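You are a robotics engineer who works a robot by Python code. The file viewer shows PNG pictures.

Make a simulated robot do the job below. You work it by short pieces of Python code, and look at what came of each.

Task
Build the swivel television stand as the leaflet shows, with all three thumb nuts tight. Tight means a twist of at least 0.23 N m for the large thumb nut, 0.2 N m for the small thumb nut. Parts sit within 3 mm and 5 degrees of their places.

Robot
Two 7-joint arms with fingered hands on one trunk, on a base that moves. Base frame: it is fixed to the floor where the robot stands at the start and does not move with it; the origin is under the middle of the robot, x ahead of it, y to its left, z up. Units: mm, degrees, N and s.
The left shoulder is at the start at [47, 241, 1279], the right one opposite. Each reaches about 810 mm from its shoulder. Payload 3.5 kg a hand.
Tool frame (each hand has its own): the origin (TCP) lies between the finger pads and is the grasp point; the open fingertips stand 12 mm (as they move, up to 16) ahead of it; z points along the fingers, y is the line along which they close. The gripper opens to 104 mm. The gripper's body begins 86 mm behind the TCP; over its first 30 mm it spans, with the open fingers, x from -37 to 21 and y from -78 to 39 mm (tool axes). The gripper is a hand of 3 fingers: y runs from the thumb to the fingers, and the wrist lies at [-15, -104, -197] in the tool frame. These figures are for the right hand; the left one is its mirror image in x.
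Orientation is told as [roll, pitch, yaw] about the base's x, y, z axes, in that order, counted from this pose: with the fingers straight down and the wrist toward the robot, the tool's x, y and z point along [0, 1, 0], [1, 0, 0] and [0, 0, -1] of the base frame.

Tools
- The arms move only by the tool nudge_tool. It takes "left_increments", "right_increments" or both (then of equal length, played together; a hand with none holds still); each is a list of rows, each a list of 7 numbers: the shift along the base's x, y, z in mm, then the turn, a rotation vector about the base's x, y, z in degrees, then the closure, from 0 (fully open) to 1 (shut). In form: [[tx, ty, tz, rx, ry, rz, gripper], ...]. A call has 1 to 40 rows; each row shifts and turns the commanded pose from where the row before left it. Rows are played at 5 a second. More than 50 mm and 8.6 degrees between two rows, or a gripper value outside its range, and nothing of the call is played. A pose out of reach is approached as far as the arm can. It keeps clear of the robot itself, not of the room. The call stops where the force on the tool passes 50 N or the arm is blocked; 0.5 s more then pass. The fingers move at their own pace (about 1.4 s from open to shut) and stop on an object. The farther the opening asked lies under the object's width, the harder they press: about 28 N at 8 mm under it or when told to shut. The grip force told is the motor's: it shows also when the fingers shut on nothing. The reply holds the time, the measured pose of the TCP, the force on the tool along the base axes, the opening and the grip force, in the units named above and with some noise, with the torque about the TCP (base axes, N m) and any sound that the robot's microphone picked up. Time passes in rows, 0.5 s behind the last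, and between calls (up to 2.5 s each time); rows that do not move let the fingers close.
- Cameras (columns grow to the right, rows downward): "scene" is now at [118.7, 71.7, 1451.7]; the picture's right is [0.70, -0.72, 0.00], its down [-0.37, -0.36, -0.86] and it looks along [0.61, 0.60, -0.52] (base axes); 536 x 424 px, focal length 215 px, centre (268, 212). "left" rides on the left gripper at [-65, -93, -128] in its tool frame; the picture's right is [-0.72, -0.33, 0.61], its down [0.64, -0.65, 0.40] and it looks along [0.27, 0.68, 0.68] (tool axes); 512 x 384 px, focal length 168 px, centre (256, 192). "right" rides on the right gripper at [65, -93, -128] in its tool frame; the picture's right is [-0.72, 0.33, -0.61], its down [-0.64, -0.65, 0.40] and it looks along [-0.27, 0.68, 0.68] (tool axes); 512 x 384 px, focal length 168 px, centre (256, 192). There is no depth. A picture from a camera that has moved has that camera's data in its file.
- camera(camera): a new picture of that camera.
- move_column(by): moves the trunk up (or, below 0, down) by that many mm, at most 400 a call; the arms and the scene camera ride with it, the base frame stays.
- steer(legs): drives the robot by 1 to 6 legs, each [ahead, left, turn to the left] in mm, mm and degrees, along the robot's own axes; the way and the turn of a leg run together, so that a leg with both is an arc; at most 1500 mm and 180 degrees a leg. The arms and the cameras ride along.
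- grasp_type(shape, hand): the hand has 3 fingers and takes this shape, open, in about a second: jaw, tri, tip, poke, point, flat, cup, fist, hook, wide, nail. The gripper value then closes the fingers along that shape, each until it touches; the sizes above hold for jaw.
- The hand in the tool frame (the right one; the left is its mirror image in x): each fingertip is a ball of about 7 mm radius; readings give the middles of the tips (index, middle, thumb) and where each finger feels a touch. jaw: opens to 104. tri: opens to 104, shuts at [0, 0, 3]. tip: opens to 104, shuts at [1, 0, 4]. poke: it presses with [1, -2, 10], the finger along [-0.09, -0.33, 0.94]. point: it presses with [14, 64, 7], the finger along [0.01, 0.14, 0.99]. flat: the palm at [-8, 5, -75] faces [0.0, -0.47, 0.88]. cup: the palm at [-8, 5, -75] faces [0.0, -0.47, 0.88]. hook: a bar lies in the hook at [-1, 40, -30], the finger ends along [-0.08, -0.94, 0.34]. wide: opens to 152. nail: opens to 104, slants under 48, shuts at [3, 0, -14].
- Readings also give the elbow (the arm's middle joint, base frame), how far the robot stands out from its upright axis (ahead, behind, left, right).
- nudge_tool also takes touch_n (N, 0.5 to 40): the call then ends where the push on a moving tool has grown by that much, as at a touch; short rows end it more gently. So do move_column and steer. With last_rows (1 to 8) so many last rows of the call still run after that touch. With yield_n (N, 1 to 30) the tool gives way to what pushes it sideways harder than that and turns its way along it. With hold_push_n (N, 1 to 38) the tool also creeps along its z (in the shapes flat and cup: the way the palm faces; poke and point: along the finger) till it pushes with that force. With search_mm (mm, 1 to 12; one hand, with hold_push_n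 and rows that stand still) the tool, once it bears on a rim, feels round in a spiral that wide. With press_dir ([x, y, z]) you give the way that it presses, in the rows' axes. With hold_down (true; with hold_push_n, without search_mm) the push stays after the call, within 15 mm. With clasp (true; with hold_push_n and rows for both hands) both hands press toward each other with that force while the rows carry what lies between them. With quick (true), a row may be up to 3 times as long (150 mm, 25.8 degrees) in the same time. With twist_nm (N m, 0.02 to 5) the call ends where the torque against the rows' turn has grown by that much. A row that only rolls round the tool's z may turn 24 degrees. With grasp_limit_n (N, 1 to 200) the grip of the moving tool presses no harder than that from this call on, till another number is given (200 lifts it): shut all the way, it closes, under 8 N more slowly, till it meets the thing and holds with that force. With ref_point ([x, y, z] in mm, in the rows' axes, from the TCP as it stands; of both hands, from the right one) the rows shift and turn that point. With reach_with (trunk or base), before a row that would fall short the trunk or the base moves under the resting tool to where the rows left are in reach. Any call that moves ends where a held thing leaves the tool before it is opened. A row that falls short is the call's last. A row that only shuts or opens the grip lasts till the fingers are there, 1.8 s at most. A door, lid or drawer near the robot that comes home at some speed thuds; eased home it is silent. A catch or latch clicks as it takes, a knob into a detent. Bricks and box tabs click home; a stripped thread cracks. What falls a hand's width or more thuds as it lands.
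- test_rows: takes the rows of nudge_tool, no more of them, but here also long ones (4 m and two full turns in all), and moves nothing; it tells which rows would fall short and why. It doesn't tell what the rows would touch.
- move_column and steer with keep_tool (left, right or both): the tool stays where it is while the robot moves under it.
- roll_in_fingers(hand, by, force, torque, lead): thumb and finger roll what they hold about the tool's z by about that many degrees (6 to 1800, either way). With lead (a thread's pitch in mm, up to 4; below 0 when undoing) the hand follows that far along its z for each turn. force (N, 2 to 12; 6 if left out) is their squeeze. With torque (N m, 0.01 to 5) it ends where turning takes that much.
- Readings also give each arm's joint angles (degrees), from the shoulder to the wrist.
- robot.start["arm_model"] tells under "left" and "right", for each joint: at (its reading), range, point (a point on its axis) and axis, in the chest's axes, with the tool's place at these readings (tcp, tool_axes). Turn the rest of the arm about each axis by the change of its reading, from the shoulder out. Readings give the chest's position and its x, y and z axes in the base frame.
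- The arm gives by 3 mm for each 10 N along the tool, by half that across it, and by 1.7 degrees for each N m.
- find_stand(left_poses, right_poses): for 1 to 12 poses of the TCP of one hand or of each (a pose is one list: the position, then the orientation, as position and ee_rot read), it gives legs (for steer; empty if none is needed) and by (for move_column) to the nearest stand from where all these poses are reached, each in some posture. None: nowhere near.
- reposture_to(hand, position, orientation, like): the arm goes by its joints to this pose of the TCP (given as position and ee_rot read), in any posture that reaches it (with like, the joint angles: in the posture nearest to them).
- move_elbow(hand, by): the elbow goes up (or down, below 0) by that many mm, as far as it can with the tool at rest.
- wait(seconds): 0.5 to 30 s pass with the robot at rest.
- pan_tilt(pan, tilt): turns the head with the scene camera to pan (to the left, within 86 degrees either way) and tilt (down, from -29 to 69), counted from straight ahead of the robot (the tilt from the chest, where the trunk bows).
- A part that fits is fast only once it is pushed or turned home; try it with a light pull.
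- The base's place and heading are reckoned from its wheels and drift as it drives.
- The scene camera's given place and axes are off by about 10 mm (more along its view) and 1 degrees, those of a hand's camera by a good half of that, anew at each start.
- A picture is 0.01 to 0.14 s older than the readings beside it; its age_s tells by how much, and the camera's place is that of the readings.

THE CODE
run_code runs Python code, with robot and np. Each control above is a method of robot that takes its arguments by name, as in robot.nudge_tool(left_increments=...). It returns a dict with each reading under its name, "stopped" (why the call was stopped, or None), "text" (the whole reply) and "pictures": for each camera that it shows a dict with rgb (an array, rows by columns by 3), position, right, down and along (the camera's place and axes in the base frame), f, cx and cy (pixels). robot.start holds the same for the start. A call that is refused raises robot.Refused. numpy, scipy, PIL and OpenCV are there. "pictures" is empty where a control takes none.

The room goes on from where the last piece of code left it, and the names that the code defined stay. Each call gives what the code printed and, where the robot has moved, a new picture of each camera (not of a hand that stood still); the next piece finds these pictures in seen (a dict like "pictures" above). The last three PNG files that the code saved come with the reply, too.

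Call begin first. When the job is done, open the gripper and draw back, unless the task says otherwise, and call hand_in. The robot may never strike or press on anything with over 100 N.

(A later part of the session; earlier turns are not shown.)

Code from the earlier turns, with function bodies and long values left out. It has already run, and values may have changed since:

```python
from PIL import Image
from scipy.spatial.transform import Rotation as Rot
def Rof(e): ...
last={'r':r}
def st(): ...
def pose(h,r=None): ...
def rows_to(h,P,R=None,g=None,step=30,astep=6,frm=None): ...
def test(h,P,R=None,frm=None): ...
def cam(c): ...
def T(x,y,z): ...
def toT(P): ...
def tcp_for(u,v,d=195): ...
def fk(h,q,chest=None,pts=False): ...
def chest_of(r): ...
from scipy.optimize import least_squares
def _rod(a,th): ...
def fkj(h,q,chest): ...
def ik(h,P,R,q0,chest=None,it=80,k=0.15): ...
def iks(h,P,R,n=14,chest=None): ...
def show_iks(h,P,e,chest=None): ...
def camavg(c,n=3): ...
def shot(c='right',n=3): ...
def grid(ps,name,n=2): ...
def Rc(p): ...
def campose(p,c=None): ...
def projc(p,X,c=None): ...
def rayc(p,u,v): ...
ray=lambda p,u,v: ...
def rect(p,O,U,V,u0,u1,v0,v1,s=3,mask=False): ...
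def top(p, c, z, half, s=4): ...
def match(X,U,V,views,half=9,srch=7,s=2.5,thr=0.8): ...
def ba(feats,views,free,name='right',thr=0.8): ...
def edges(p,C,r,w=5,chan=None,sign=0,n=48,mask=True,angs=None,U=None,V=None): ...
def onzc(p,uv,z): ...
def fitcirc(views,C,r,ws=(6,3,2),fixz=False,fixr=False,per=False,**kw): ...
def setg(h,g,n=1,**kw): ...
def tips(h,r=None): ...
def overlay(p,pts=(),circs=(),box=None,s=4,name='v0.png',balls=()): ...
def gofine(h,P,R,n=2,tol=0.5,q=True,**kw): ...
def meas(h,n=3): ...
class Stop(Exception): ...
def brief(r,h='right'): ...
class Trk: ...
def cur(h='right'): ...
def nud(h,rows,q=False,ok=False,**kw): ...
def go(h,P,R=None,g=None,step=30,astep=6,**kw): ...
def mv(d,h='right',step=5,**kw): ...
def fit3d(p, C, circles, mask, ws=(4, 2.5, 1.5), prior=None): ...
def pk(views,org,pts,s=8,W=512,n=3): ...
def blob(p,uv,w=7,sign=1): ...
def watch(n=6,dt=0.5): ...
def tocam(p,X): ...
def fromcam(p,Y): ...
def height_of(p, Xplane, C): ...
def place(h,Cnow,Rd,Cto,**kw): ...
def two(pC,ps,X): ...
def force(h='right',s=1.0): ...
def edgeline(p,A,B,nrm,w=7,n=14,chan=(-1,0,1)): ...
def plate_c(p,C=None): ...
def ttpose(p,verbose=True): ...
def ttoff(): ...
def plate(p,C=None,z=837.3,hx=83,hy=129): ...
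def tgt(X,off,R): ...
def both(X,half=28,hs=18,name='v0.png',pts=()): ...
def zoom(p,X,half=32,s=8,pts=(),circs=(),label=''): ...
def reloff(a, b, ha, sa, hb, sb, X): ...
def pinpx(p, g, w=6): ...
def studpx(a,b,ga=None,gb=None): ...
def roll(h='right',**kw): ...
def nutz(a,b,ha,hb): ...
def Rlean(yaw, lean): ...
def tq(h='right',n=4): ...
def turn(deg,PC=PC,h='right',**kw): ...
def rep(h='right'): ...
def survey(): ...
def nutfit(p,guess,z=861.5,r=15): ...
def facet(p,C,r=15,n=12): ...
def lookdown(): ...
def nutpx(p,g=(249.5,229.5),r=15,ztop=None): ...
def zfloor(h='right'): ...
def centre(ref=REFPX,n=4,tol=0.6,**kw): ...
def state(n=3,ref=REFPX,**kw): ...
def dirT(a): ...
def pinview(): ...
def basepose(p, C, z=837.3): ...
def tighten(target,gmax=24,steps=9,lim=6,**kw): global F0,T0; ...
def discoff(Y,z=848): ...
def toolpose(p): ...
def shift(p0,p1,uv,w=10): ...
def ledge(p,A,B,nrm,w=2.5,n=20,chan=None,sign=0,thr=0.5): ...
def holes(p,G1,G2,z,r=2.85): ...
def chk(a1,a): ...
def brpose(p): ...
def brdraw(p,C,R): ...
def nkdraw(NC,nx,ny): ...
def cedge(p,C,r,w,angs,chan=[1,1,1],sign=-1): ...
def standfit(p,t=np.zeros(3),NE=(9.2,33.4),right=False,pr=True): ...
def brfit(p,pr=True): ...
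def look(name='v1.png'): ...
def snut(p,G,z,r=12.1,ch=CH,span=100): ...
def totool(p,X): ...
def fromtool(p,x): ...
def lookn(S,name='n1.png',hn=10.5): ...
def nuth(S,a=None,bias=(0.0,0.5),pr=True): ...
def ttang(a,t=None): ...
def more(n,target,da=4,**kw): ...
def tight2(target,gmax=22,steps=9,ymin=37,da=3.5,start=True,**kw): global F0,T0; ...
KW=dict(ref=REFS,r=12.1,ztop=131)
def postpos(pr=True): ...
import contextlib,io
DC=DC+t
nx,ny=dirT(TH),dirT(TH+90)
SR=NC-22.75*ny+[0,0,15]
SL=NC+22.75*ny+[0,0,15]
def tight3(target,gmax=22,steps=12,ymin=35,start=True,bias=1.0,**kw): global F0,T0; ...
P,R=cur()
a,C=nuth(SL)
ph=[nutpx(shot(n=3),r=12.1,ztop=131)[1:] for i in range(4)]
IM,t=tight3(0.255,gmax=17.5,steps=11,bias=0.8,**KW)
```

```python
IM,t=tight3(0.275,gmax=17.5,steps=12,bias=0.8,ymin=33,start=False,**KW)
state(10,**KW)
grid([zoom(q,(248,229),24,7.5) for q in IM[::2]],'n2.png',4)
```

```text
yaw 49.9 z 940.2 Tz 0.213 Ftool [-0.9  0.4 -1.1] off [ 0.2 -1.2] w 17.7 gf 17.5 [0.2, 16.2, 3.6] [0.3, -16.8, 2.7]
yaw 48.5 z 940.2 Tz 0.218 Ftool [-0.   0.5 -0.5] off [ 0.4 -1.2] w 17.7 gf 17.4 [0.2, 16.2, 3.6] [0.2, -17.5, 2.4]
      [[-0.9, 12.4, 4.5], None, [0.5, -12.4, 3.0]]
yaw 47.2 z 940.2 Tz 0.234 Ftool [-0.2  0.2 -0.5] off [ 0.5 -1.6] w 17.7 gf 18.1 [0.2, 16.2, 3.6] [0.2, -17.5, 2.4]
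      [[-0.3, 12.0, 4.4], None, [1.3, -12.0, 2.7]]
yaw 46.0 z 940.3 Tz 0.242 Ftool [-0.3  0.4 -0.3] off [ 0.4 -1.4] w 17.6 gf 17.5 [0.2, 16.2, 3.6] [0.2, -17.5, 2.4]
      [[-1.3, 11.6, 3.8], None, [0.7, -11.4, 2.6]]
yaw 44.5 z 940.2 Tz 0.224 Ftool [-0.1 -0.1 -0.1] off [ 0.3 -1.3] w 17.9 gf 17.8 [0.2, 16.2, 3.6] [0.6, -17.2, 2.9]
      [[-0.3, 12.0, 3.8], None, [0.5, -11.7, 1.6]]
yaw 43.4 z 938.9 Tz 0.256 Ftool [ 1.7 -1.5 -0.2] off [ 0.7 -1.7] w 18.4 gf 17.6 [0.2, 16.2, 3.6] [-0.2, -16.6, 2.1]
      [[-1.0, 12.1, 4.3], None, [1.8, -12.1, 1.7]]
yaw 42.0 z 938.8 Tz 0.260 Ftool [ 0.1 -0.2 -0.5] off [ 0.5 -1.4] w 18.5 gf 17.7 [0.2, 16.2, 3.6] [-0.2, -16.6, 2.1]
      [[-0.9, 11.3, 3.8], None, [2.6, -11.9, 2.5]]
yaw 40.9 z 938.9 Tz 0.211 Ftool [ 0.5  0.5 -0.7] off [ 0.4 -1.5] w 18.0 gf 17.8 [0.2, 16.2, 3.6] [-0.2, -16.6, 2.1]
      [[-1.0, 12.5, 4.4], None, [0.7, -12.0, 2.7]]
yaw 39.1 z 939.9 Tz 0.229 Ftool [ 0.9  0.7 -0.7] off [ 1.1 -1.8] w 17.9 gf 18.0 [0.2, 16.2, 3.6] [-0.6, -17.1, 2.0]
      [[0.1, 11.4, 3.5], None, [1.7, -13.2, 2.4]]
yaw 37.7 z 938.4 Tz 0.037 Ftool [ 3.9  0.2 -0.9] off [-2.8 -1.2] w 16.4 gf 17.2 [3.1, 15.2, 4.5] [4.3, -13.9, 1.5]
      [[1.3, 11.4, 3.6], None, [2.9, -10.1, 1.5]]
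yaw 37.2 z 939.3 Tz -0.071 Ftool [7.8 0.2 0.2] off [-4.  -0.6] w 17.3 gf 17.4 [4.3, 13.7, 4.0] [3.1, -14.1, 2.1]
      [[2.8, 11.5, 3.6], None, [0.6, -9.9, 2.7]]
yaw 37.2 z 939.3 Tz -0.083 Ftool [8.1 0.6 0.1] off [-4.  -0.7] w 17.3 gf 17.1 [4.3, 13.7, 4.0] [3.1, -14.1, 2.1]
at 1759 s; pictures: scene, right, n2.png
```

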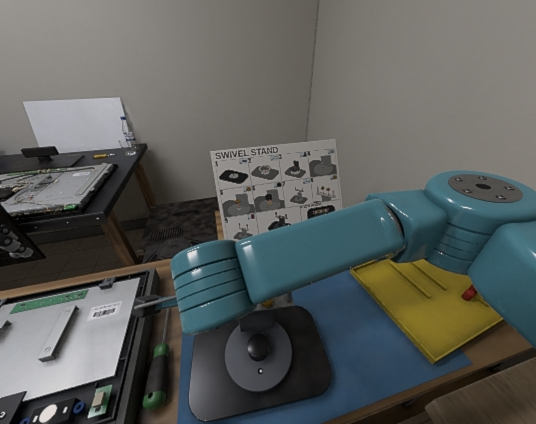

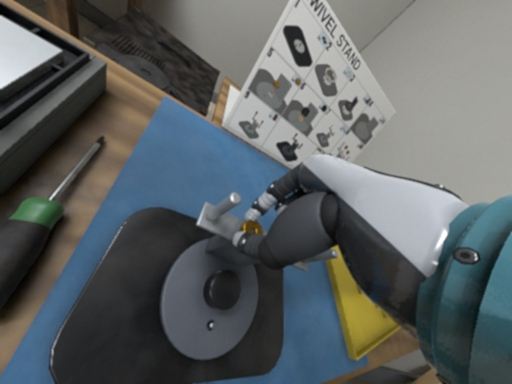

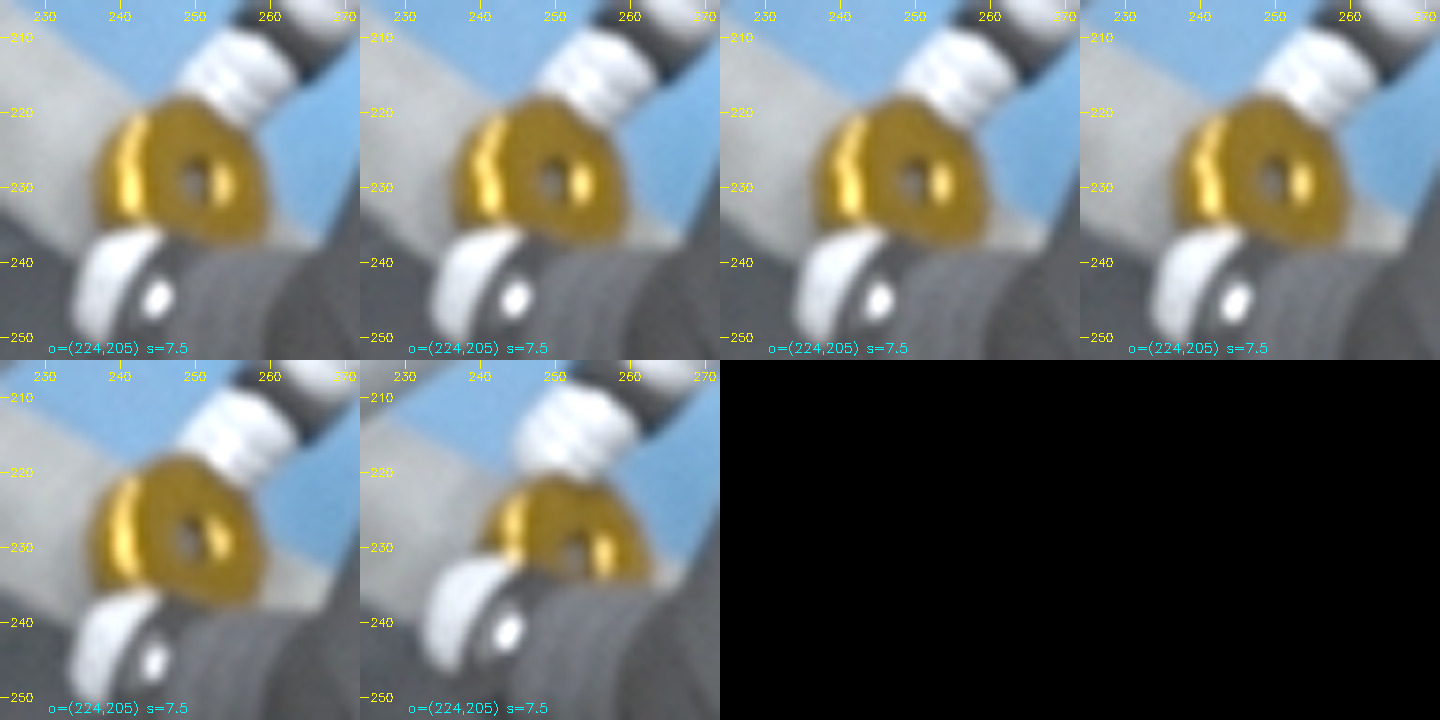

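```python
setg('right',0.62,4,grasp_limit_n=8); force(s=0.5); print(last['r'].get('right_touch'))
P,R=cur(); go('right',P,Rof([0,0,50]),astep=4,touch_n=3,q=True)
P,R=cur(); go('right',np.r_[P[:2],1005],R,step=6,touch_n=3,q=True)
go('right',T(900,-515,1005),Rof([0,0,56]),step=15,q=True); q1=shot()
go('right',T(930,-535,1000),Rof([0,0,56]),step=15,q=True); q2=shot()
def report(qs):
  for q in qs:
    t=standfit(q); ttang(q,t); basepose(q,DC+t)
    L=[]
    for S in (SL,SR):
        G=S+t+[0,0,2.3]; C=snut(q,G,G[2],ch=[1,0,-1],span=110); L.append(C); print('  nut-model',np.array([(C-G)@nx,(C-G)@ny]).round(2),facet(q,C,12.1)[12])
    d=L[0]-L[1]; print('  nuts dir',np.degrees(np.arctan2(d[1],d[0]))-150,np.linalg.norm(d))
report((q1,q2))
grid([top(q2,(874,-490),928.3,85,4.2),top(q1,(828,-486),848,85,4.2)],'brk.png')
```

```text
g 0.62 w 37.9 gf 0.1 [[0.6, 27.1, 4.2], [-9.3, -2.8, -48.3], [0.3, -28.4, 2.5]] F [-0.1, 0.2, -0.6]
  F(T) [-0.17  0.01  0.  ] Tq(T) [ 0.02  0.   -0.05] pos [ 877.1 -467.1  939.5] w 37.9
None
stand shift [ 1.46 -1.93 -1.38] front 10.71 left 32.18 65 20 10
circle [ 792.51 -484.35  846.62] r 5.31 n 48 views 1 mad 0.20
turntable by hole -6.96 (r 36.5) by bracket edge -9.07 stand [ 1.5 -1.9 -1.4]
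base [ 828.81 -488.78] heading(T) -5.04 79
  nut-model [ 0.68 -1.63] (0.06, 5.1)
  nut-model [-1.35 -2.01] (0.046, 13.7)
  nuts dir -8.332737837702467 45.92368122443446
stand shift [ 0.4  -1.94 -2.34] front 9.79 left 32.32 43 18 10
circle [ 791.47 -484.08  845.66] r 5.17 n 48 views 1 mad 0.21
turntable by hole -7.40 (r 36.5) by bracket edge -8.79 stand [ 0.4 -1.9 -2.3]
base [ 827.66 -488.6 ] heading(T) -5.82 61
  nut-model [ 1.58 -1.48] (0.074, 7.1)
  nut-model [-0.45 -2.18] (0.081, 13.1)
  nuts dir -8.319949472564446 46.2437039780324
at 1768 s; pictures: scene, right, brk.png
```

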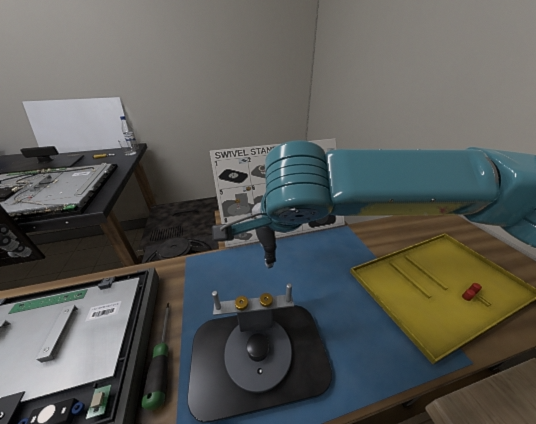

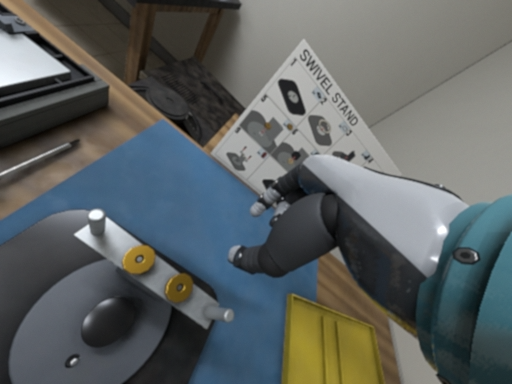

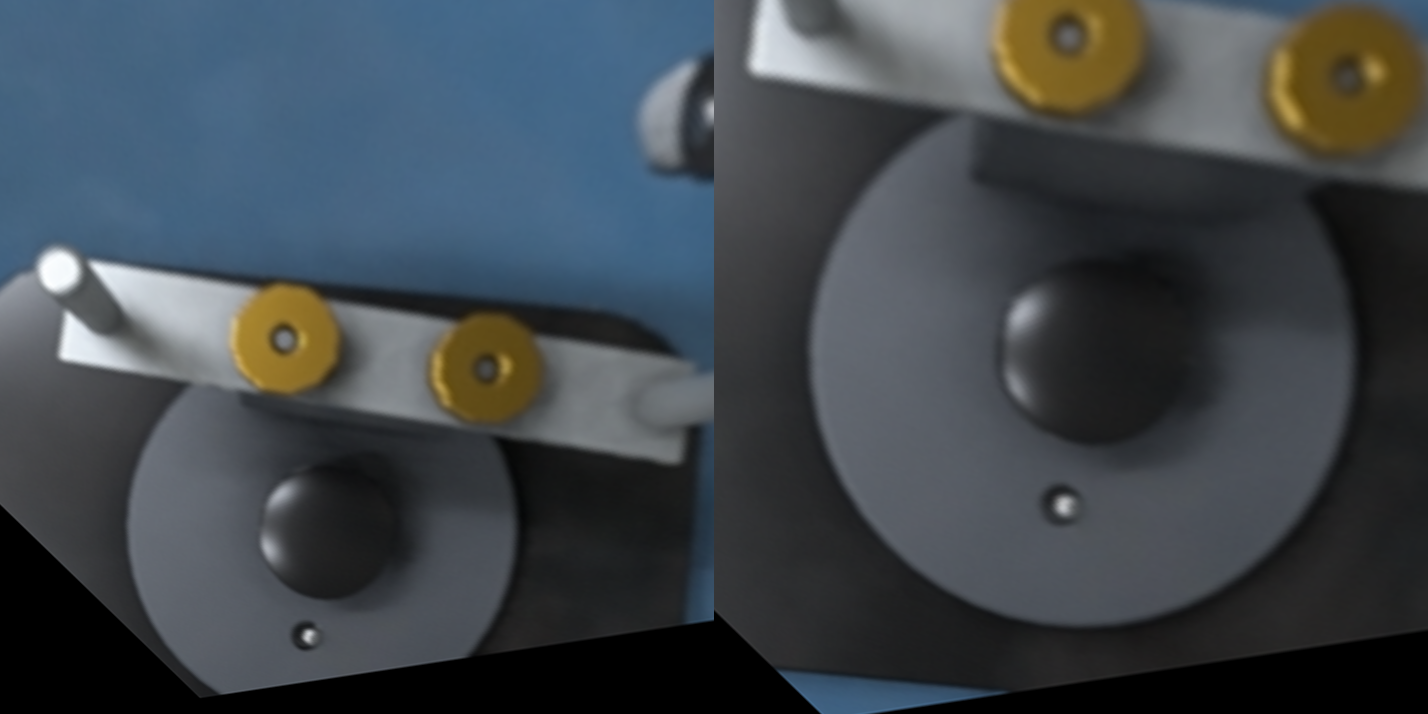

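```python
t=np.mean([standfit(q,pr=False) for q in (q1,q2)],0); t[2]=0
DC=DC+t; TH=-7.3; nx,ny=dirT(TH),dirT(TH+90); NC=DC+45.8*nx+[0,0,76]
def nutpos(qs):
    out=[]
    for S in (NC+22.75*ny+[0,0,15],NC-22.75*ny+[0,0,15]):
        L=[]
        for q in qs:
            t=standfit(q,pr=False); G=S+t+[0,0,2.3]; L.append(snut(q,G,G[2],ch=[1,0,-1],span=110)-t-[0,0,2.3])
        out.append(np.mean(L,0))
    return out
SL,SR=nutpos((q1,q2)); print(toT(SL),toT(SR))
R=Rof([0,0,60]); P=tgt(SR,[0.0,-0.7,0],R); P[2]=990
go('right',P,R,step=15,astep=5,q=True); setg('right',0.64,2,grasp_limit_n=8)
P[2]=952; go('right',P,R,step=6,touch_n=3,q=True); force(s=0.5)
a=shot(); t=standfit(a,pr=False); x=totool(a,SR+t+[0,0,2.3]); print(x)
mv(cur()[1]@np.array([x[0],x[1]+0.7,0])*[1,1,0]+[0,0,-(x[2]+0.2)],step=2.5,touch_n=3); force(s=0.5)
p=centre(n=6,**KW); a,C=nuth(SR,bias=(0,0))
IM,t=tight3(0.235,gmax=17,steps=8,bias=0.8,**KW)
grid([zoom(q,(248,229),24,7.5) for q in IM],'n2.png',4)
```

```text
[ 877.04 -472.44  939.  ] [ 870.38 -518.04  939.  ]
g 0.64 w 35.8 gf 0.1 [[-0.2, 26.0, 4.2], [-9.4, -4.0, -47.1], [-0.4, -27.3, 3.7]] F [-0.1, 0.2, 0.2]
  F(T) [-0.47 -0.25 -0.16] Tq(T) [-0.02 -0.01  0.  ] pos [ 872.6 -518.7  951.9] w 35.8
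[ 1.98 -2.97 13.94]
t 1774.4 stop: None | T [ 869.6 -516.8  938.7] rot [0.1, -0.2, 59.9] F [0.7, 0.6, 0.4] Tq [0.0, 0.01, -0.03] w 35.8 gf 0.0
  F(T) [-0.02  0.22  0.08] Tq(T) [-0.   -0.01 -0.01] pos [ 869.9 -517.   938.3] w 35.8
   px [250.57 229.89] off [-0.09 -1.13] facet 0.02 -11.9
   px [250.8 229.3] off [-0.03 -0.34] facet 0.06 13.0
nut top z 941.40 resid [0.02 0.03] tool [-0.5 -0.3  0.2] px [250.8 229.3]
free [-0.   -0.    0.01] [0.15 0.03 0.04]
g 0.92 w 19.8 gf 8.2 [[0.1, 16.8, 4.6], [-8.9, -3.0, -54.1], [0.5, -17.2, 2.5]] F [0.3, -0.2, -0.5]
[[1.2, 11.6, 4.2], None, [-1.3, -11.9, 2.5]]
yaw 59.9 z 939.0 Tz -0.036 Ftool [-0.1  0.4  0.1] off [-0.4  0.1] w 19.8 gf 8.4 [0.1, 16.8, 4.6] [0.5, -17.2, 2.5]
g 0.92 w 17.8 gf 16.7 [[0.9, 15.9, 3.9], [-9.1, -2.1, -58.5], [0.1, -15.6, 3.4]] F [0.5, -0.1, 0.1]
yaw 59.8 z 939.1 Tz -0.099 Ftool [-0.9  0.1  0. ] off [-0.2  0.1] w 17.7 gf 17.0 [0.9, 15.9, 3.9] [0.1, -15.6, 3.4]
yaw 57.0 z 939.3 Tz -0.043 Ftool [ 0.6 -0.3  0.1] off [-0.1 -0.3] w 17.9 gf 16.9 [0.9, 15.9, 3.9] [0.1, -15.6, 3.4]
      [[1.8, 12.1, 4.1], None, [-1.1, -10.8, 2.7]]
yaw 54.0 z 937.0 Tz 0.027 Ftool [ 1.8  0.7 -0.1] off [0.2 0.2] w 17.6 gf 16.3 [0.9, 15.9, 3.9] [0.1, -15.6, 3.4]
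      [[0.8, 12.1, 4.0], None, [0.5, -11.1, 2.9]]
yaw 51.0 z 936.9 Tz 0.087 Ftool [1.3 1.5 0.2] off [0.3 0.7] w 18.2 gf 16.6 [0.9, 15.9, 3.9] [0.8, -15.3, 4.1]
      [[1.6, 12.5, 4.7], None, [1.5, -11.2, 2.9]]
yaw 48.1 z 937.0 Tz 0.117 Ftool [ 0.1  0.6 -0.1] off [0.3 0.3] w 17.8 gf 17.2 [0.9, 15.9, 3.9] [0.1, -16.2, 2.2]
      [[0.1, 11.7, 4.7], None, [-0.1, -11.3, 2.5]]
yaw 45.2 z 936.9 Tz 0.151 Ftool [-0.1 -0.  -0.1] off [0.3 0.4] w 18.2 gf 17.2 [0.9, 15.9, 3.9] [0.7, -15.4, 3.2]
      [[1.2, 11.8, 4.1], None, [0.8, -11.0, 2.8]]
yaw 43.0 z 936.9 Tz 0.141 Ftool [0.2 2.7 0.1] off [0.1 0.6] w 18.5 gf 16.5 [0.9, 15.9, 3.9] [0.9, -15.1, 2.6]
      [[0.3, 12.3, 4.6], None, [1.8, -11.4, 1.6]]
yaw 41.2 z 936.9 Tz 0.177 Ftool [ 0.5  2.8 -0.2] off [0.1 0.7] w 18.5 gf 17.0 [2.2, 16.5, 2.9] [0.9, -16.8, 3.3]
      [[0.8, 11.2, 3.8], None, [1.3, -10.2, 3.1]]
yaw 39.4 z 936.9 Tz 0.199 Ftool [-0.1  0.8 -0.2] off [-0.1  0.4] w 18.5 gf 16.6 [2.2, 16.5, 2.9] [0.9, -16.8, 3.3]
      [[1.1, 12.6, 3.8], None, [1.8, -11.4, 3.1]]
at 1811 s; pictures: scene, right, n2.png
```

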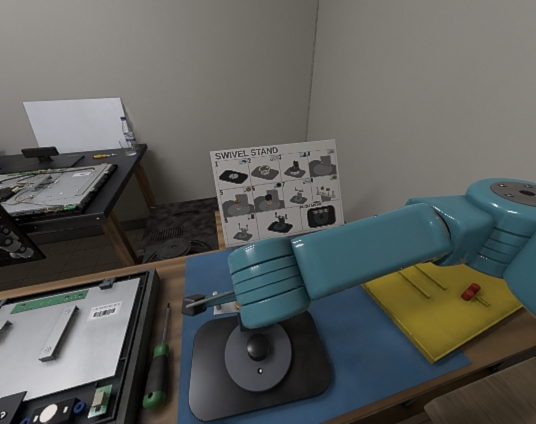

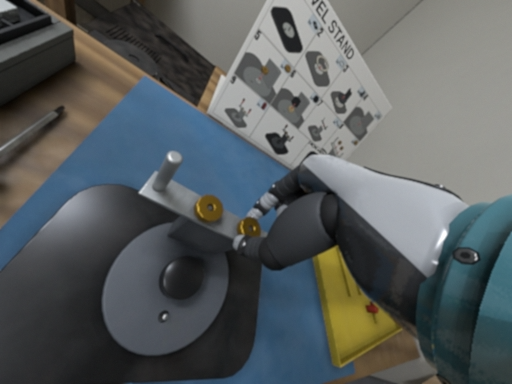

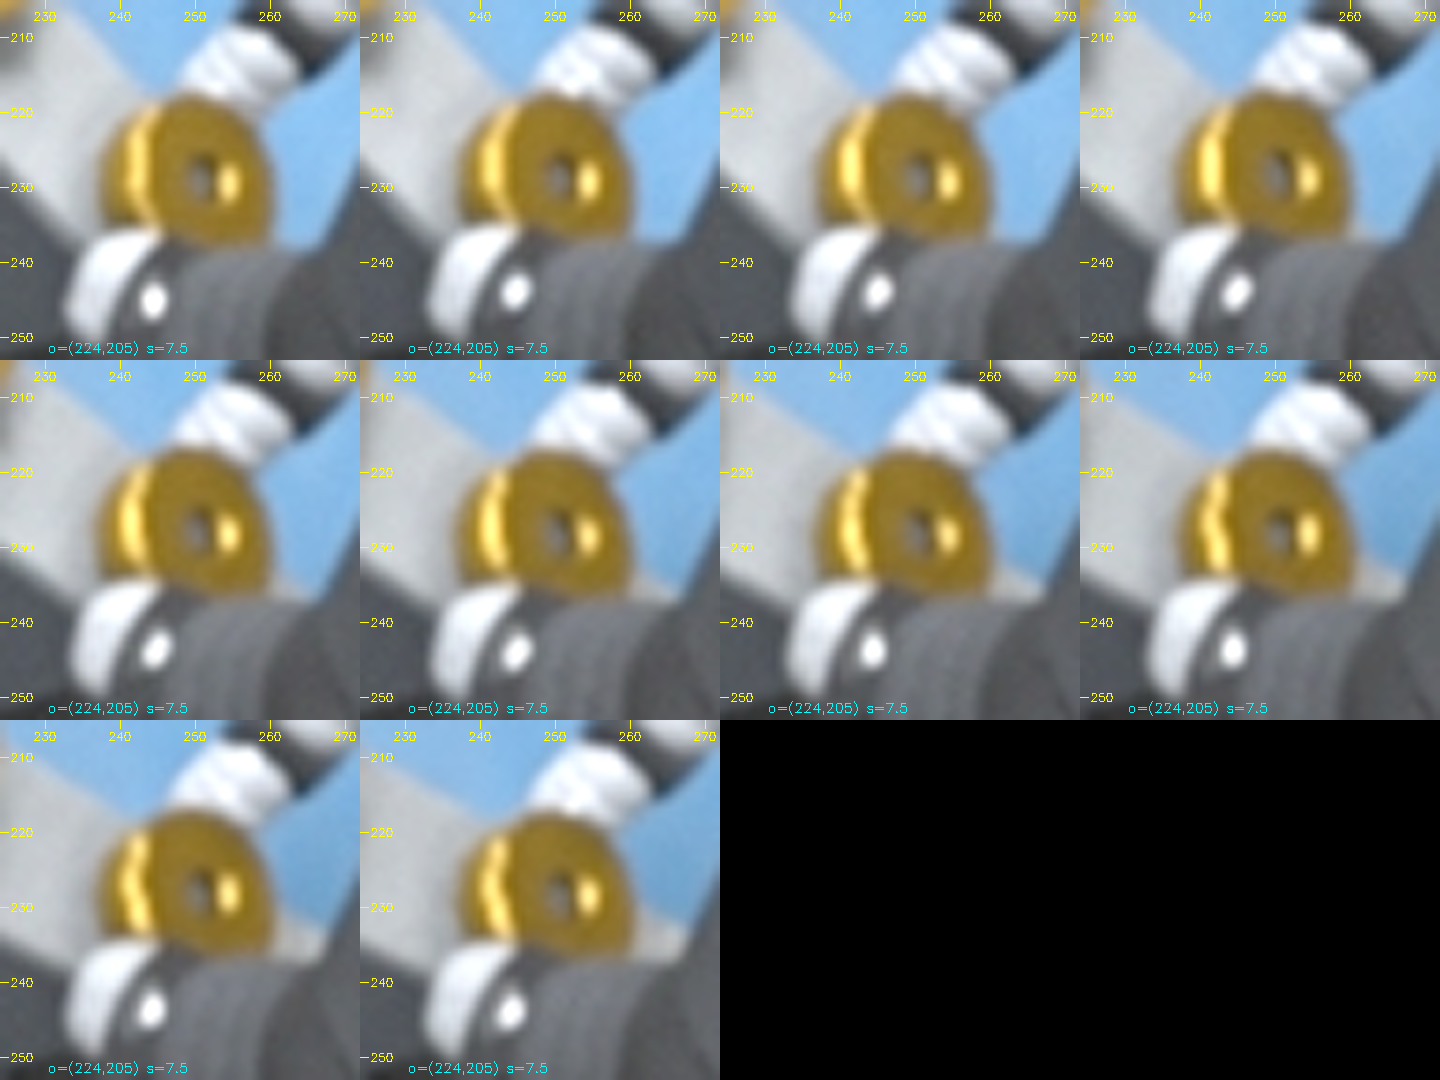

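```python
IM,t=tight3(0.25,gmax=17,steps=7,bias=0.8,ymin=29.5,start=False,**KW)
grid([zoom(q,(248,229),24,7.5) for q in IM],'n2.png',4)
```

```text
yaw 39.4 z 936.9 Tz 0.194 Ftool [ 0.2  0.9 -0.2] off [-0.1  0.4] w 18.5 gf 16.8 [2.2, 16.5, 2.9] [0.9, -16.8, 3.3]
yaw 38.1 z 936.9 Tz 0.205 Ftool [ 0.2  0.5 -0.1] off [-0.1  0.2] w 18.5 gf 16.8 [2.2, 16.5, 2.9] [0.9, -16.8, 3.3]
      [[0.5, 12.0, 4.5], None, [1.7, -12.0, 2.7]]
yaw 36.8 z 937.0 Tz 0.211 Ftool [-0.1  0.5 -0.2] off [-0.2 -0.1] w 18.4 gf 17.1 [2.2, 16.5, 2.9] [1.7, -16.7, 2.4]
      [[1.4, 12.5, 4.3], None, [2.4, -12.1, 3.4]]
yaw 35.6 z 937.0 Tz 0.251 Ftool [ 0.1  0.4 -0.1] off [-0.2 -0.2] w 18.3 gf 16.3 [2.2, 16.5, 2.9] [1.7, -16.7, 2.4]
      [[0.9, 11.5, 4.2], None, [2.4, -11.3, 2.4]]
at 1822 s; pictures: scene, right, n2.png
```

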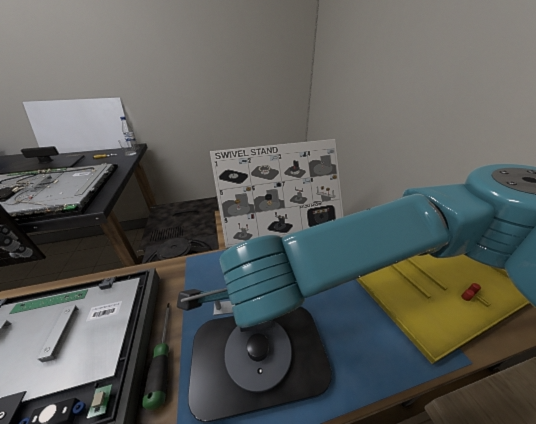

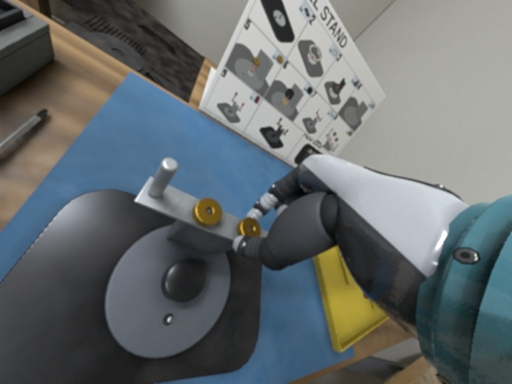

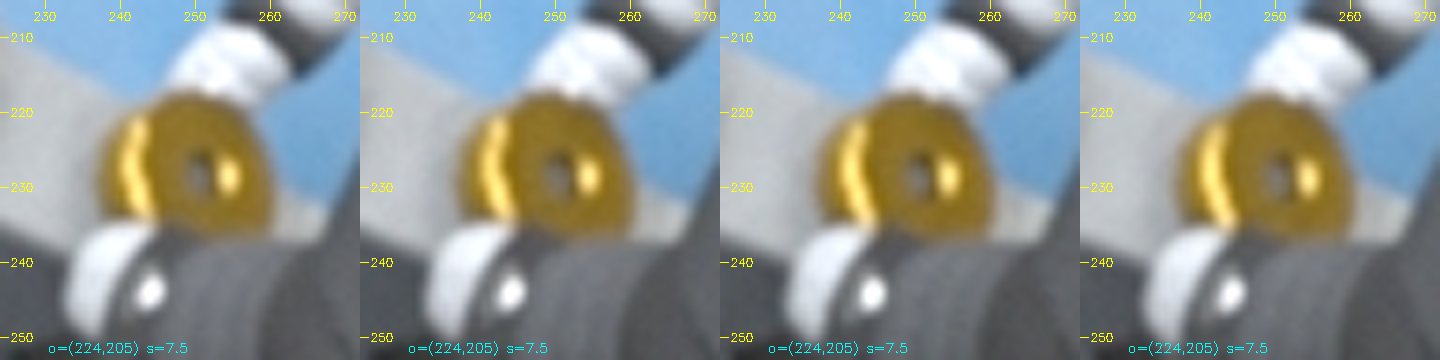

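```python
state(12,**KW)
setg('right',0.62,4,grasp_limit_n=8); force(s=0.5)
P,R=cur(); go('right',P,Rof([0,0,50]),astep=4,touch_n=3,q=True)
P,R=cur(); go('right',np.r_[P[:2],1005],R,step=6,touch_n=3,q=True)
q1o,q2o=q1,q2
go('right',T(900,-515,1005),Rof([0,0,56]),step=15,q=True); q1=shot(n=5)
go('right',T(930,-535,1000),Rof([0,0,56]),step=15,q=True); q2=shot(n=5)
report((q1,q2))
ims=[]
for q in (q2o,q2):
    t=standfit(q,pr=False); ims+=[top(q,toT(SL+t)[:2],941.3+t[2],16,12),top(q,toT(SR+t)[:2],941.3+t[2],16,12)]
grid(ims,'brk.png',4)
```

```text
yaw 35.6 z 937.0 Tz 0.231 Ftool [-0.3  0.8 -0.3] off [-0.1 -0.2] w 18.4 gf 17.3 [2.2, 16.5, 2.9] [1.7, -16.7, 2.4]
g 0.62 w 37.6 gf 0.0 [[-0.3, 26.4, 4.5], [-9.8, -4.0, -46.7], [0.3, -28.2, 3.7]] F [-0.5, -0.2, 0.3]
  F(T) [-0.04 -0.44  0.  ] Tq(T) [-0.02 -0.   -0.01] pos [ 870.4 -516.6  938.5] w 37.6
stand shift [-1.01  1.38 -1.39] front 10.39 left 32.19 65 15 10
circle [ 791.08 -483.12  846.61] r 5.39 n 48 views 1 mad 0.22
turntable by hole -6.76 (r 36.4) by bracket edge -9.18 stand [-1.   1.4 -1.4]
base [ 833.68 -487.88] heading(T) -5.48 78
  nut-model [-0.22 -0.17] (0.063, 5.3)
  nut-model [-0.22 -0.08] (0.029, 10.7)
  nuts dir -8.306660667762742 45.99320517775756
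stand shift [-0.87  0.12 -2.15] front 10.59 left 32.55 42 18 10
circle [ 791.03 -484.06  845.85] r 5.23 n 48 views 1 mad 0.24
turntable by hole -7.22 (r 36.6) by bracket edge -9.13 stand [-0.9  0.1 -2.2]
base [ 827.15 -488.43] heading(T) -5.99 61
  nut-model [ 0.43 -0.07] (0.055, 7.1)
  nut-model [ 0.52 -0.11] (0.069, 11.0)
  nuts dir -8.18251121977957 46.118887160443066
at 1837 s; pictures: scene, right, brk.png
```

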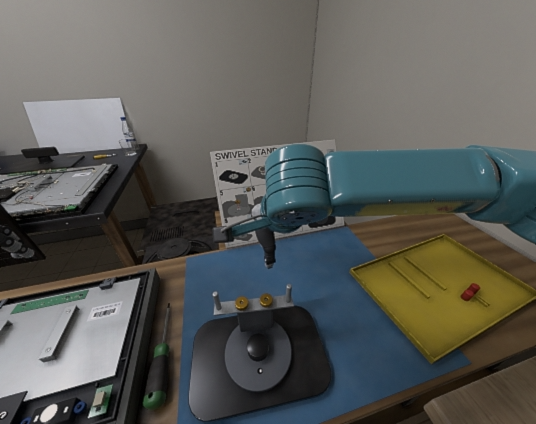

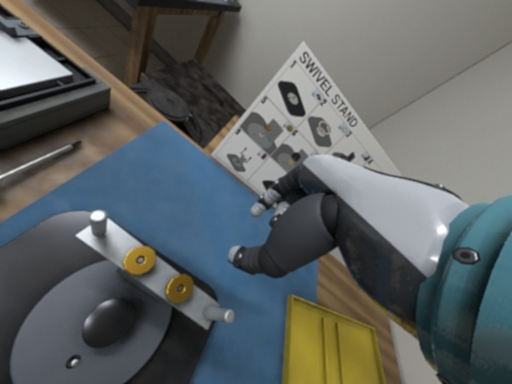

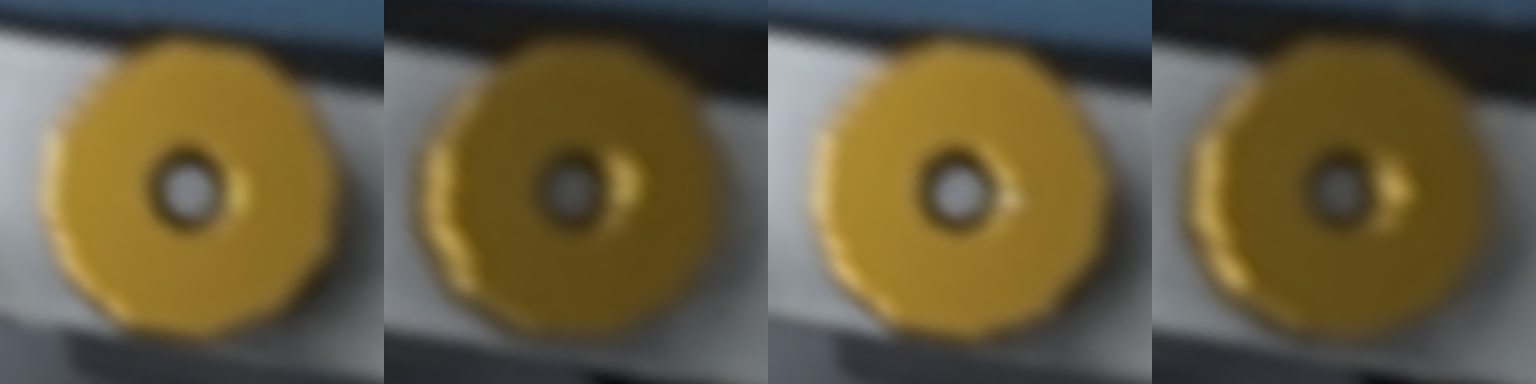

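```python
BH=-5.8
def baseang(a,t):
    C=np.r_[(DC+t)[:2],837.3+t[2]]; bx,by=dirT(BH),dirT(BH+90); out=[]
    for nr,d,al,l0,l1 in ((-bx,83.7,by,-85,90),(by,128.6,bx,-45,45),(bx,83.7,by,40,90)):
        e=ledge(a,C+nr*d+al*l0,C+nr*d+al*l1,nr,w=5,n=40,chan=[-0.3,0,1],sign=1)
        if len(e)<8: continue
        Q=onzc(a,e,C[2])-C; u=Q@al; v=Q@nr
        k=least_squares(lambda k:k[0]*u+k[1]-v,[0,np.median(v)],loss='cauchy',f_scale=0.3).x
        s=np.cross(al,nr)[2]; out.append((round(float(BH+np.degrees(k[0])*s),2),round(float(k[1]),1),len(e)))
    return out
def sq(pr=True):
    a=shot(n=4); t=standfit(a,pr=False); t=standfit(a,t,pr=False); Z=NC+t+[0,0,4.3]; bx,by=dirT(-8),dirT(82); o=[]
    for A,B,nr in [(-12.4*bx+73*by,-12.4*bx+55*by,-bx),(-12.4*bx-58*by,-12.4*bx-72*by,-bx)]:
        e=ledge(a,Z+A,Z+B,nr,w=5,n=14,chan=[1,0,0],sign=-1); Q=onzc(a,e,Z[2])-Z if len(e) else np.full((1,3),np.nan); o.append([np.median(Q@nx),np.median(Q@ny)])
    o=np.array(o)
    with contextlib.redirect_stdout(io.StringIO()): H,_=fitcirc([a],DC+t-36.4*dirT(-6.5),5.2,ws=(2.5,1.5),fixz=True,fixr=True,chan=[1,1,1],sign=1,mask=False)
    d=DC+t-H; pin=onzc(a,blob(a,projc(a,H),4,-1),H[2])[0]-H; br=TH-np.degrees((o[0,0]-o[1,0])/(o[0,1]-o[1,1]))
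    if pr: print('   bracket %.2f | hole %.2f | pin-hole %.2f %.2f'%(br,np.degrees(np.arctan2(d[1],d[0]))-60,pin@nx,pin@ny),'base',baseang(a,t),toT(t).round(1))
    return a,br,pin@ny
t=np.mean([standfit(q,pr=False) for q in (q1,q2)],0)
PL=NC+t*[1,1,0]+65.3*dirT(81)+[0,0,48]; print(toT(PL))
YP=52
R=Rof([0,0,YP]); P=tgt(PL,[0.3,-0.8,0],R); P[2]=1005
go('right',P,R,step=20,q=True)
P[2]=985; go('right',P,R,step=5,touch_n=3); force(s=0.5)
a,br,pn=sq(); t=standfit(a,pr=False)
G=PL+[0,0,t[2]]; X,_=fitcirc([a],G,4.8,ws=(3,2),fixz=True,fixr=True,chan=[1,0,0],sign=-1,mask=False); x=totool(a,X); print(x)
grid([zoom(a,(240,229),60,6,circs=[(X,5),(X-[0,0,44],5)])],'n1.png',1)
```

```text
[ 882.93 -429.36  972.  ]
t 1839.4 stop: None | T [ 884.3 -428.9  984.4] rot [-0.4, 0.3, 52.0] F [0.2, -0.1, 0.4] Tq [0.0, 0.01, 0.0] w 37.6 gf 0.0
  F(T) [ 0.11  0.04 -0.43] Tq(T) [-0.02  0.01  0.02] pos [ 884.3 -429.   984.4] w 37.6
   bracket -8.77 | hole -5.60 | pin-hole -0.15 -0.12 base [(-5.25, 84.4, 19), (-8.11, 126.9, 40), (-5.55, 82.7, 35)] [ 0.6  2.1 -0.1]
circle [ 886.07 -429.19  971.9 ] r 4.80 n 48 views 1 mad 0.15
[ 1.1   0.47 14.38]
at 1840 s; pictures: scene, right, n1.png
```

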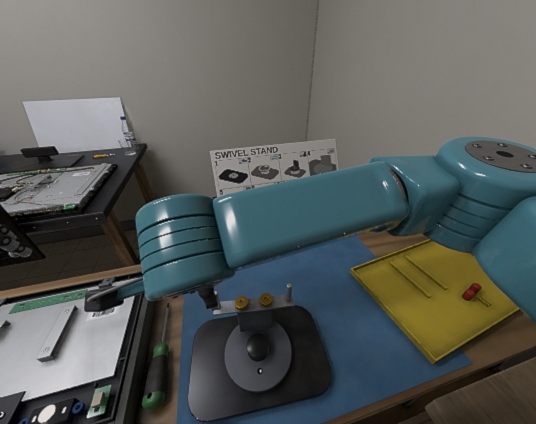

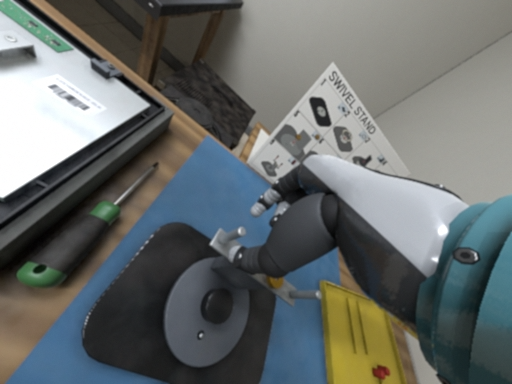

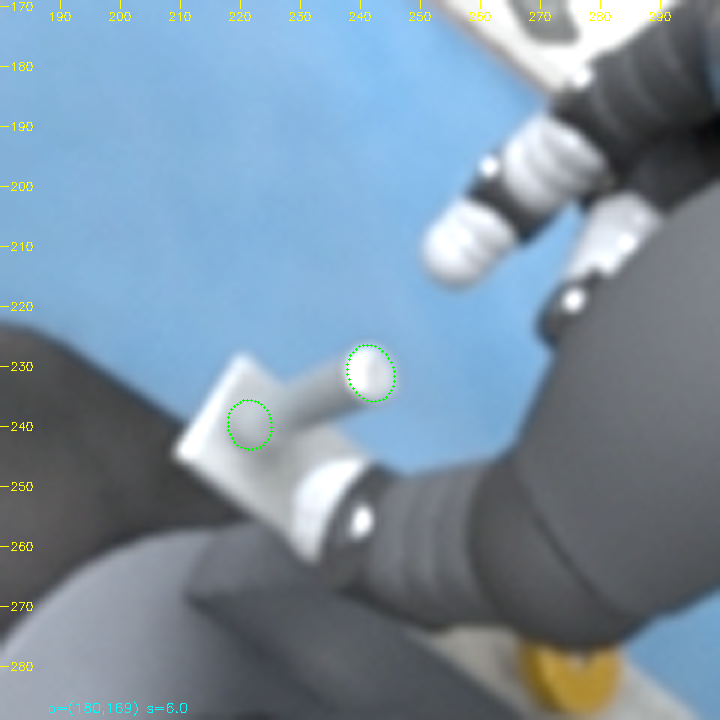

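```python
R=Rof([0,0,25]); P=tgt(X,[0.3,4,0],R); P[2]=985
go('right',P,R,step=5,astep=5,q=True); force(s=0.5)
a=shot(); t=standfit(a,pr=False); X,_=fitcirc([a],np.r_[X[:2],972+t[2]],4.8,ws=(3,2),fixz=True,fixr=True,chan=[1,0,0],sign=-1,mask=False); x=totool(a,X); print(x)
U=-cur()[1][:,1]*[1,1,0]; W=cur()[1][:,0]*[1,1,0]
mv(W*(x[0]-0.3)+U*(4-x[1])+[0,0,-21],step=4,touch_n=3,q=True)
mv(U*7,step=2,touch_n=2,q=True); F=force(s=0.6)
a,br0,pn0=sq(); sq()
for i in range(14):
    mv(U*(0.9 if np.hypot(*F[:2])<2 else 0.6),q=True); F=force(s=0.7); a,br,pn=sq()
    if np.hypot(*F[:2])>5.8 or br>br0+1.0: break
print(last['r'].get('right_touch'))
grid([zoom(a,(250,260),80,5)],'n1.png',1)
```

```text
F(T) [ 0.28 -0.17 -0.01] Tq(T) [ 0.01 -0.01 -0.01] pos [ 882.1 -427.5  985. ] w 37.6
circle [ 883.82 -428.89  973.07] r 4.80 n 48 views 1 mad 0.27
[-0.19  1.63 13.95]
  F(T) [ 0.15 -0.    0.07] Tq(T) [-0.01  0.03  0.01] pos [ 875.9 -421.4  964.2] w 37.6
   bracket nan | hole -5.28 | pin-hole -0.27 -0.85 base [(-5.44, 83.9, 40), (-5.53, 129.9, 40), (-5.16, 83.1, 40)] [-1.2  3.   1.2]
   bracket nan | hole -5.31 | pin-hole -0.27 -0.83 base [(-5.45, 83.9, 40), (-5.54, 129.9, 40), (-5.37, 82.8, 40)] [-1.2  3.   1.3]
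  F(T) [-0.31 -0.09  0.08] Tq(T) [-0.04  0.    0.01] pos [ 875.  -421.8  963.8] w 37.6
   bracket nan | hole -6.03 | pin-hole 0.05 -0.90 base [(-5.41, 83.9, 40), (-5.48, 129.9, 40), (-5.61, 82.5, 40)] [-0.9  1.6  1.5]
  F(T) [-0.11 -0.18  0.11] Tq(T) [ 0.01 -0.02 -0.01] pos [ 875.1 -421.9  963.8] w 37.6
   bracket nan | hole -6.03 | pin-hole 0.20 -0.97 base [(-5.41, 83.9, 40), (-5.48, 129.9, 40), (-5.29, 83.0, 40)] [-1.   1.5  1.3]
  F(T) [-0.13 -0.22  0.17] Tq(T) [ 0.   -0.02 -0.03] pos [ 873.5 -420.9  963.6] w 37.6
   bracket nan | hole -6.30 | pin-hole -0.27 -0.64 base [(-5.39, 83.9, 40), (-5.42, 129.8, 40), (-5.48, 82.4, 40)] [-0.1  2.2 -0.1]
  F(T) [-0.28 -0.32 -0.06] Tq(T) [0.03 0.02 0.02] pos [ 873.3 -419.9  963.8] w 37.6
   bracket nan | hole -6.10 | pin-hole -0.17 -1.12 base [(-5.52, 83.9, 40), (-5.53, 129.8, 40), (-5.89, 82.0, 40)] [-0.9  2.1  2. ]
  F(T) [ 0.07 -0.09 -0.05] Tq(T) [ 0.01 -0.01  0.  ] pos [ 872.7 -419.4  964.5] w 37.6
   bracket nan | hole -5.37 | pin-hole -0.39 -1.25 base [(-5.35, 83.9, 40), (-5.39, 130.0, 40), (-5.6, 82.5, 40)] [-0.2  2.6  0.6]
  F(T) [ 0.32  0.03 -0.24] Tq(T) [0.   0.01 0.03] pos [ 869.4 -419.8  964.4] w 37.6
   bracket nan | hole -5.26 | pin-hole -0.15 -0.66 base [(-5.39, 83.9, 40), (-5.46, 129.9, 40), (-5.55, 82.4, 40)] [-0.5  2.5  1.4]
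  F(T) [-0.31  0.3   0.45] Tq(T) [ 0.    0.01 -0.03] pos [ 870.2 -419.8  965. ] w 37.6
   bracket nan | hole -5.93 | pin-hole -0.14 -0.93 base [(-5.43, 84.0, 40), (-5.46, 129.9, 40), (-5.55, 82.4, 40)] [-0.9  3.7  0.9]
  F(T) [ 0.4  -0.65 -0.01] Tq(T) [ 0.04 -0.    0.05] pos [ 870.  -417.7  964.1] w 40.5
   bracket nan | hole -6.20 | pin-hole -0.32 -1.31 base [(-5.42, 83.9, 40), (-5.45, 129.8, 40), (-5.51, 82.2, 40)] [0.3 2.5 2.3]
  F(T) [ 0.97 -0.85  0.04] Tq(T) [0.   0.01 0.01] pos [ 870.4 -419.   963.3] w 39.9
   bracket nan | hole -5.15 | pin-hole -0.37 -1.22 base [(-5.45, 83.9, 40), (-5.52, 129.9, 40), (-5.79, 82.1, 40)] [-0.3  2.4  1.5]
  F(T) [ 2.42 -1.39 -0.29] Tq(T) [ 0.01 -0.   -0.02] pos [ 868.5 -418.3  964.7] w 39.4
   bracket nan | hole -4.82 | pin-hole -0.34 -1.07 base [(-5.44, 83.9, 40), (-5.49, 129.9, 40), (-5.26, 82.9, 40)] [-1.3  2.3  1. ]
  F(T) [ 2.34 -1.93 -0.21] Tq(T) [-0.03  0.02 -0.01] pos [ 868.8 -418.2  964.8] w 39.3
   bracket nan | hole -5.68 | pin-hole -0.37 -1.38 base [(-5.44, 83.9, 40), (-5.47, 129.9, 40), (-5.28, 82.8, 40)] [-1.3  2.3  1. ]
  F(T) [ 4.09 -2.48 -0.59] Tq(T) [-0.   -0.01  0.  ] pos [ 868.6 -418.1  964.6] w 39.5
   bracket nan | hole -5.62 | pin-hole -0.38 -1.63 base [(-5.44, 83.9, 40), (-5.5, 129.9, 40), (-5.74, 82.1, 40)] [-1.3  2.4  1.1]
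  F(T) [ 3.94 -2.87 -1.17] Tq(T) [-0.01 -0.01  0.03] pos [ 868.5 -418.1  965.1] w 39.5
   bracket nan | hole -5.58 | pin-hole -0.08 -1.26 base [(-5.41, 83.9, 40), (-5.56, 129.8, 40), (-5.34, 82.5, 40)] [-1.1  2.6  1.4]
  F(T) [ 4.92 -3.32 -0.57] Tq(T) [-0.03 -0.02  0.01] pos [ 868.4 -418.   964.4] w 38.5
   bracket nan | hole -5.05 | pin-hole -0.27 -1.27 base [(-5.38, 83.9, 40), (-5.45, 129.8, 40), (-5.58, 82.3, 40)] [-0.8  4.   1.1]
[[1.0, 22.8, 4.4], None, None]
at 1862 s; pictures: scene, right, n1.png
```

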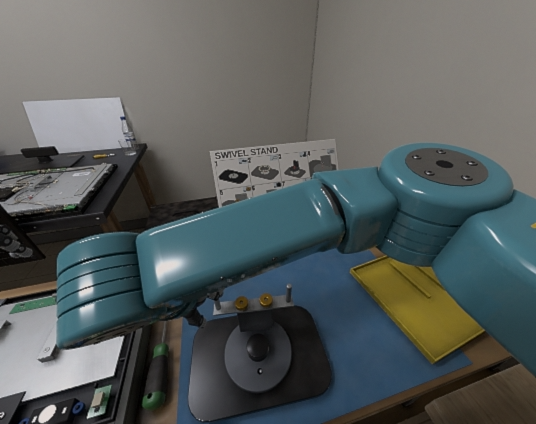

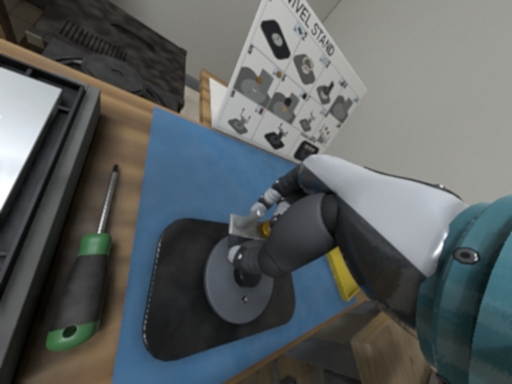

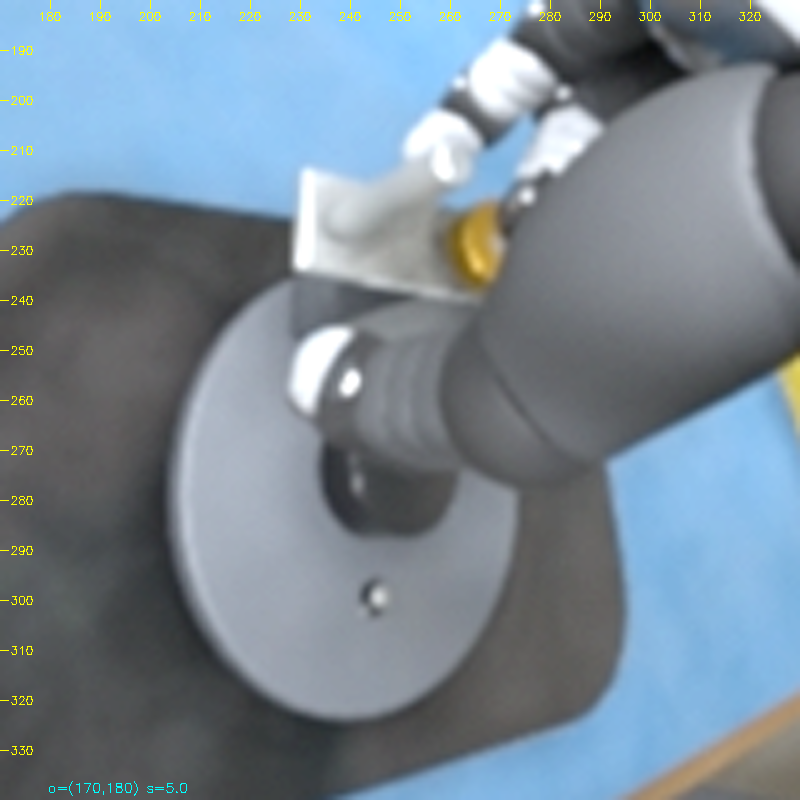

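```python
def sq2(a=None):
    a=a or shot(n=4); bx,by=dirT(-5.45),dirT(84.55); t=np.zeros(3); C0=np.r_[DC[:2],837.3]
    ED=((-bx,83.7,by,-85,90),(by,128.6,bx,-45,45),(bx,83.7,by,60,92))
    for w in (5,3):
        E=[ledge(a,C0+t+nr*d+al*l0,C0+t+nr*d+al*l1,nr,w=w,n=40,chan=[-0.3,0,1],sign=1) for nr,d,al,l0,l1 in ED]
        def res(y):
            Rz=Rot.from_euler('z',y[2],degrees=True).as_matrix()
            return np.concatenate([(onzc(a,e,837.3)-C0-[y[0],y[1],0])@(Rz@ed[0])-ed[1] for e,ed in zip(E[:2],ED[:2])])
        y=least_squares(res,[t[0],t[1],0],loss='cauchy',f_scale=0.3).x; t=np.r_[y[:2],0]
    Rz=Rot.from_euler('z',y[2],degrees=True).as_matrix(); ux,uy=Rz@bx,Rz@by; O=C0+t
    Z=NC+t+[0,0,4.3]; px_,py_=dirT(-8),dirT(82)
    e=ledge(a,Z-12.4*px_+73*py_,Z-12.4*px_+52*py_,-px_,w=5,n=16,chan=[1,0,0],sign=-1); f=np.median((onzc(a,e,928.3)-O)@ux)
    e=ledge(a,Z-9*px_+75*py_,Z+9*px_+75*py_,py_,w=5,n=16,chan=[1,0,0],sign=-1); g=np.median((onzc(a,e,928.3)-O)@uy)
    print('   base',toT(t)[:2].round(1),'%.2f'%(y[2]-5.45),'| bracket front %.2f end %.2f'%(f,g)); return a,f,g,y[2]
a,f0,g0,h0=sq2(); sq2()
for i in range(6):
    mv(U*0.6,q=True); F=force(s=0.7); a,f,g,h=sq2()
    if np.hypot(*F[:2])>8.5 or f<f0-1.6 or abs(h-h0)>0.5: break
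sq(); print(last['r'].get('right_touch'))
```

```text
base [-1.6  1. ] -5.42 | bracket front 37.03 end 75.75
   base [-1.5  1. ] -5.40 | bracket front 36.97 end 75.66
  F(T) [ 6.04 -3.62 -0.82] Tq(T) [ 0.02 -0.06  0.03] pos [ 868.2 -418.2  964.2] w 39.5
   base [-1.6  1. ] -5.43 | bracket front 36.82 end 76.40
  F(T) [ 6.18 -4.28 -0.31] Tq(T) [-0.01 -0.05  0.  ] pos [ 868.4 -418.5  964.4] w 38.5
   base [-1.5  1. ] -5.40 | bracket front 37.06 end 76.29
  F(T) [ 6.98 -4.81 -0.26] Tq(T) [-0.03 -0.03 -0.01] pos [ 868.  -418.1  964.3] w 38.8
   base [-1.5  1.1] -5.39 | bracket front 36.74 end 76.28
  F(T) [ 6.01 -5.71 -0.77] Tq(T) [-0.04 -0.01 -0.04] pos [ 866.7 -417.8  963.9] w 36.7
   base [-3.   0.1] -5.15 | bracket front 36.95 end 75.94
  F(T) [ 6.25 -6.22 -0.95] Tq(T) [-0.01 -0.01 -0.03] pos [ 866.5 -417.8  963.8] w 39.0
   base [-3.1  0.2] -5.15 | bracket front 36.64 end 75.87
   bracket nan | hole -5.42 | pin-hole -0.07 -0.93 base [(-5.13, 83.8, 40), (-5.19, 129.6, 40), (-5.44, 81.7, 40)] [-2.1  3.6  2.1]
[[1.4, 23.4, 3.5], None, None]
at 1868 s; pictures: scene
```

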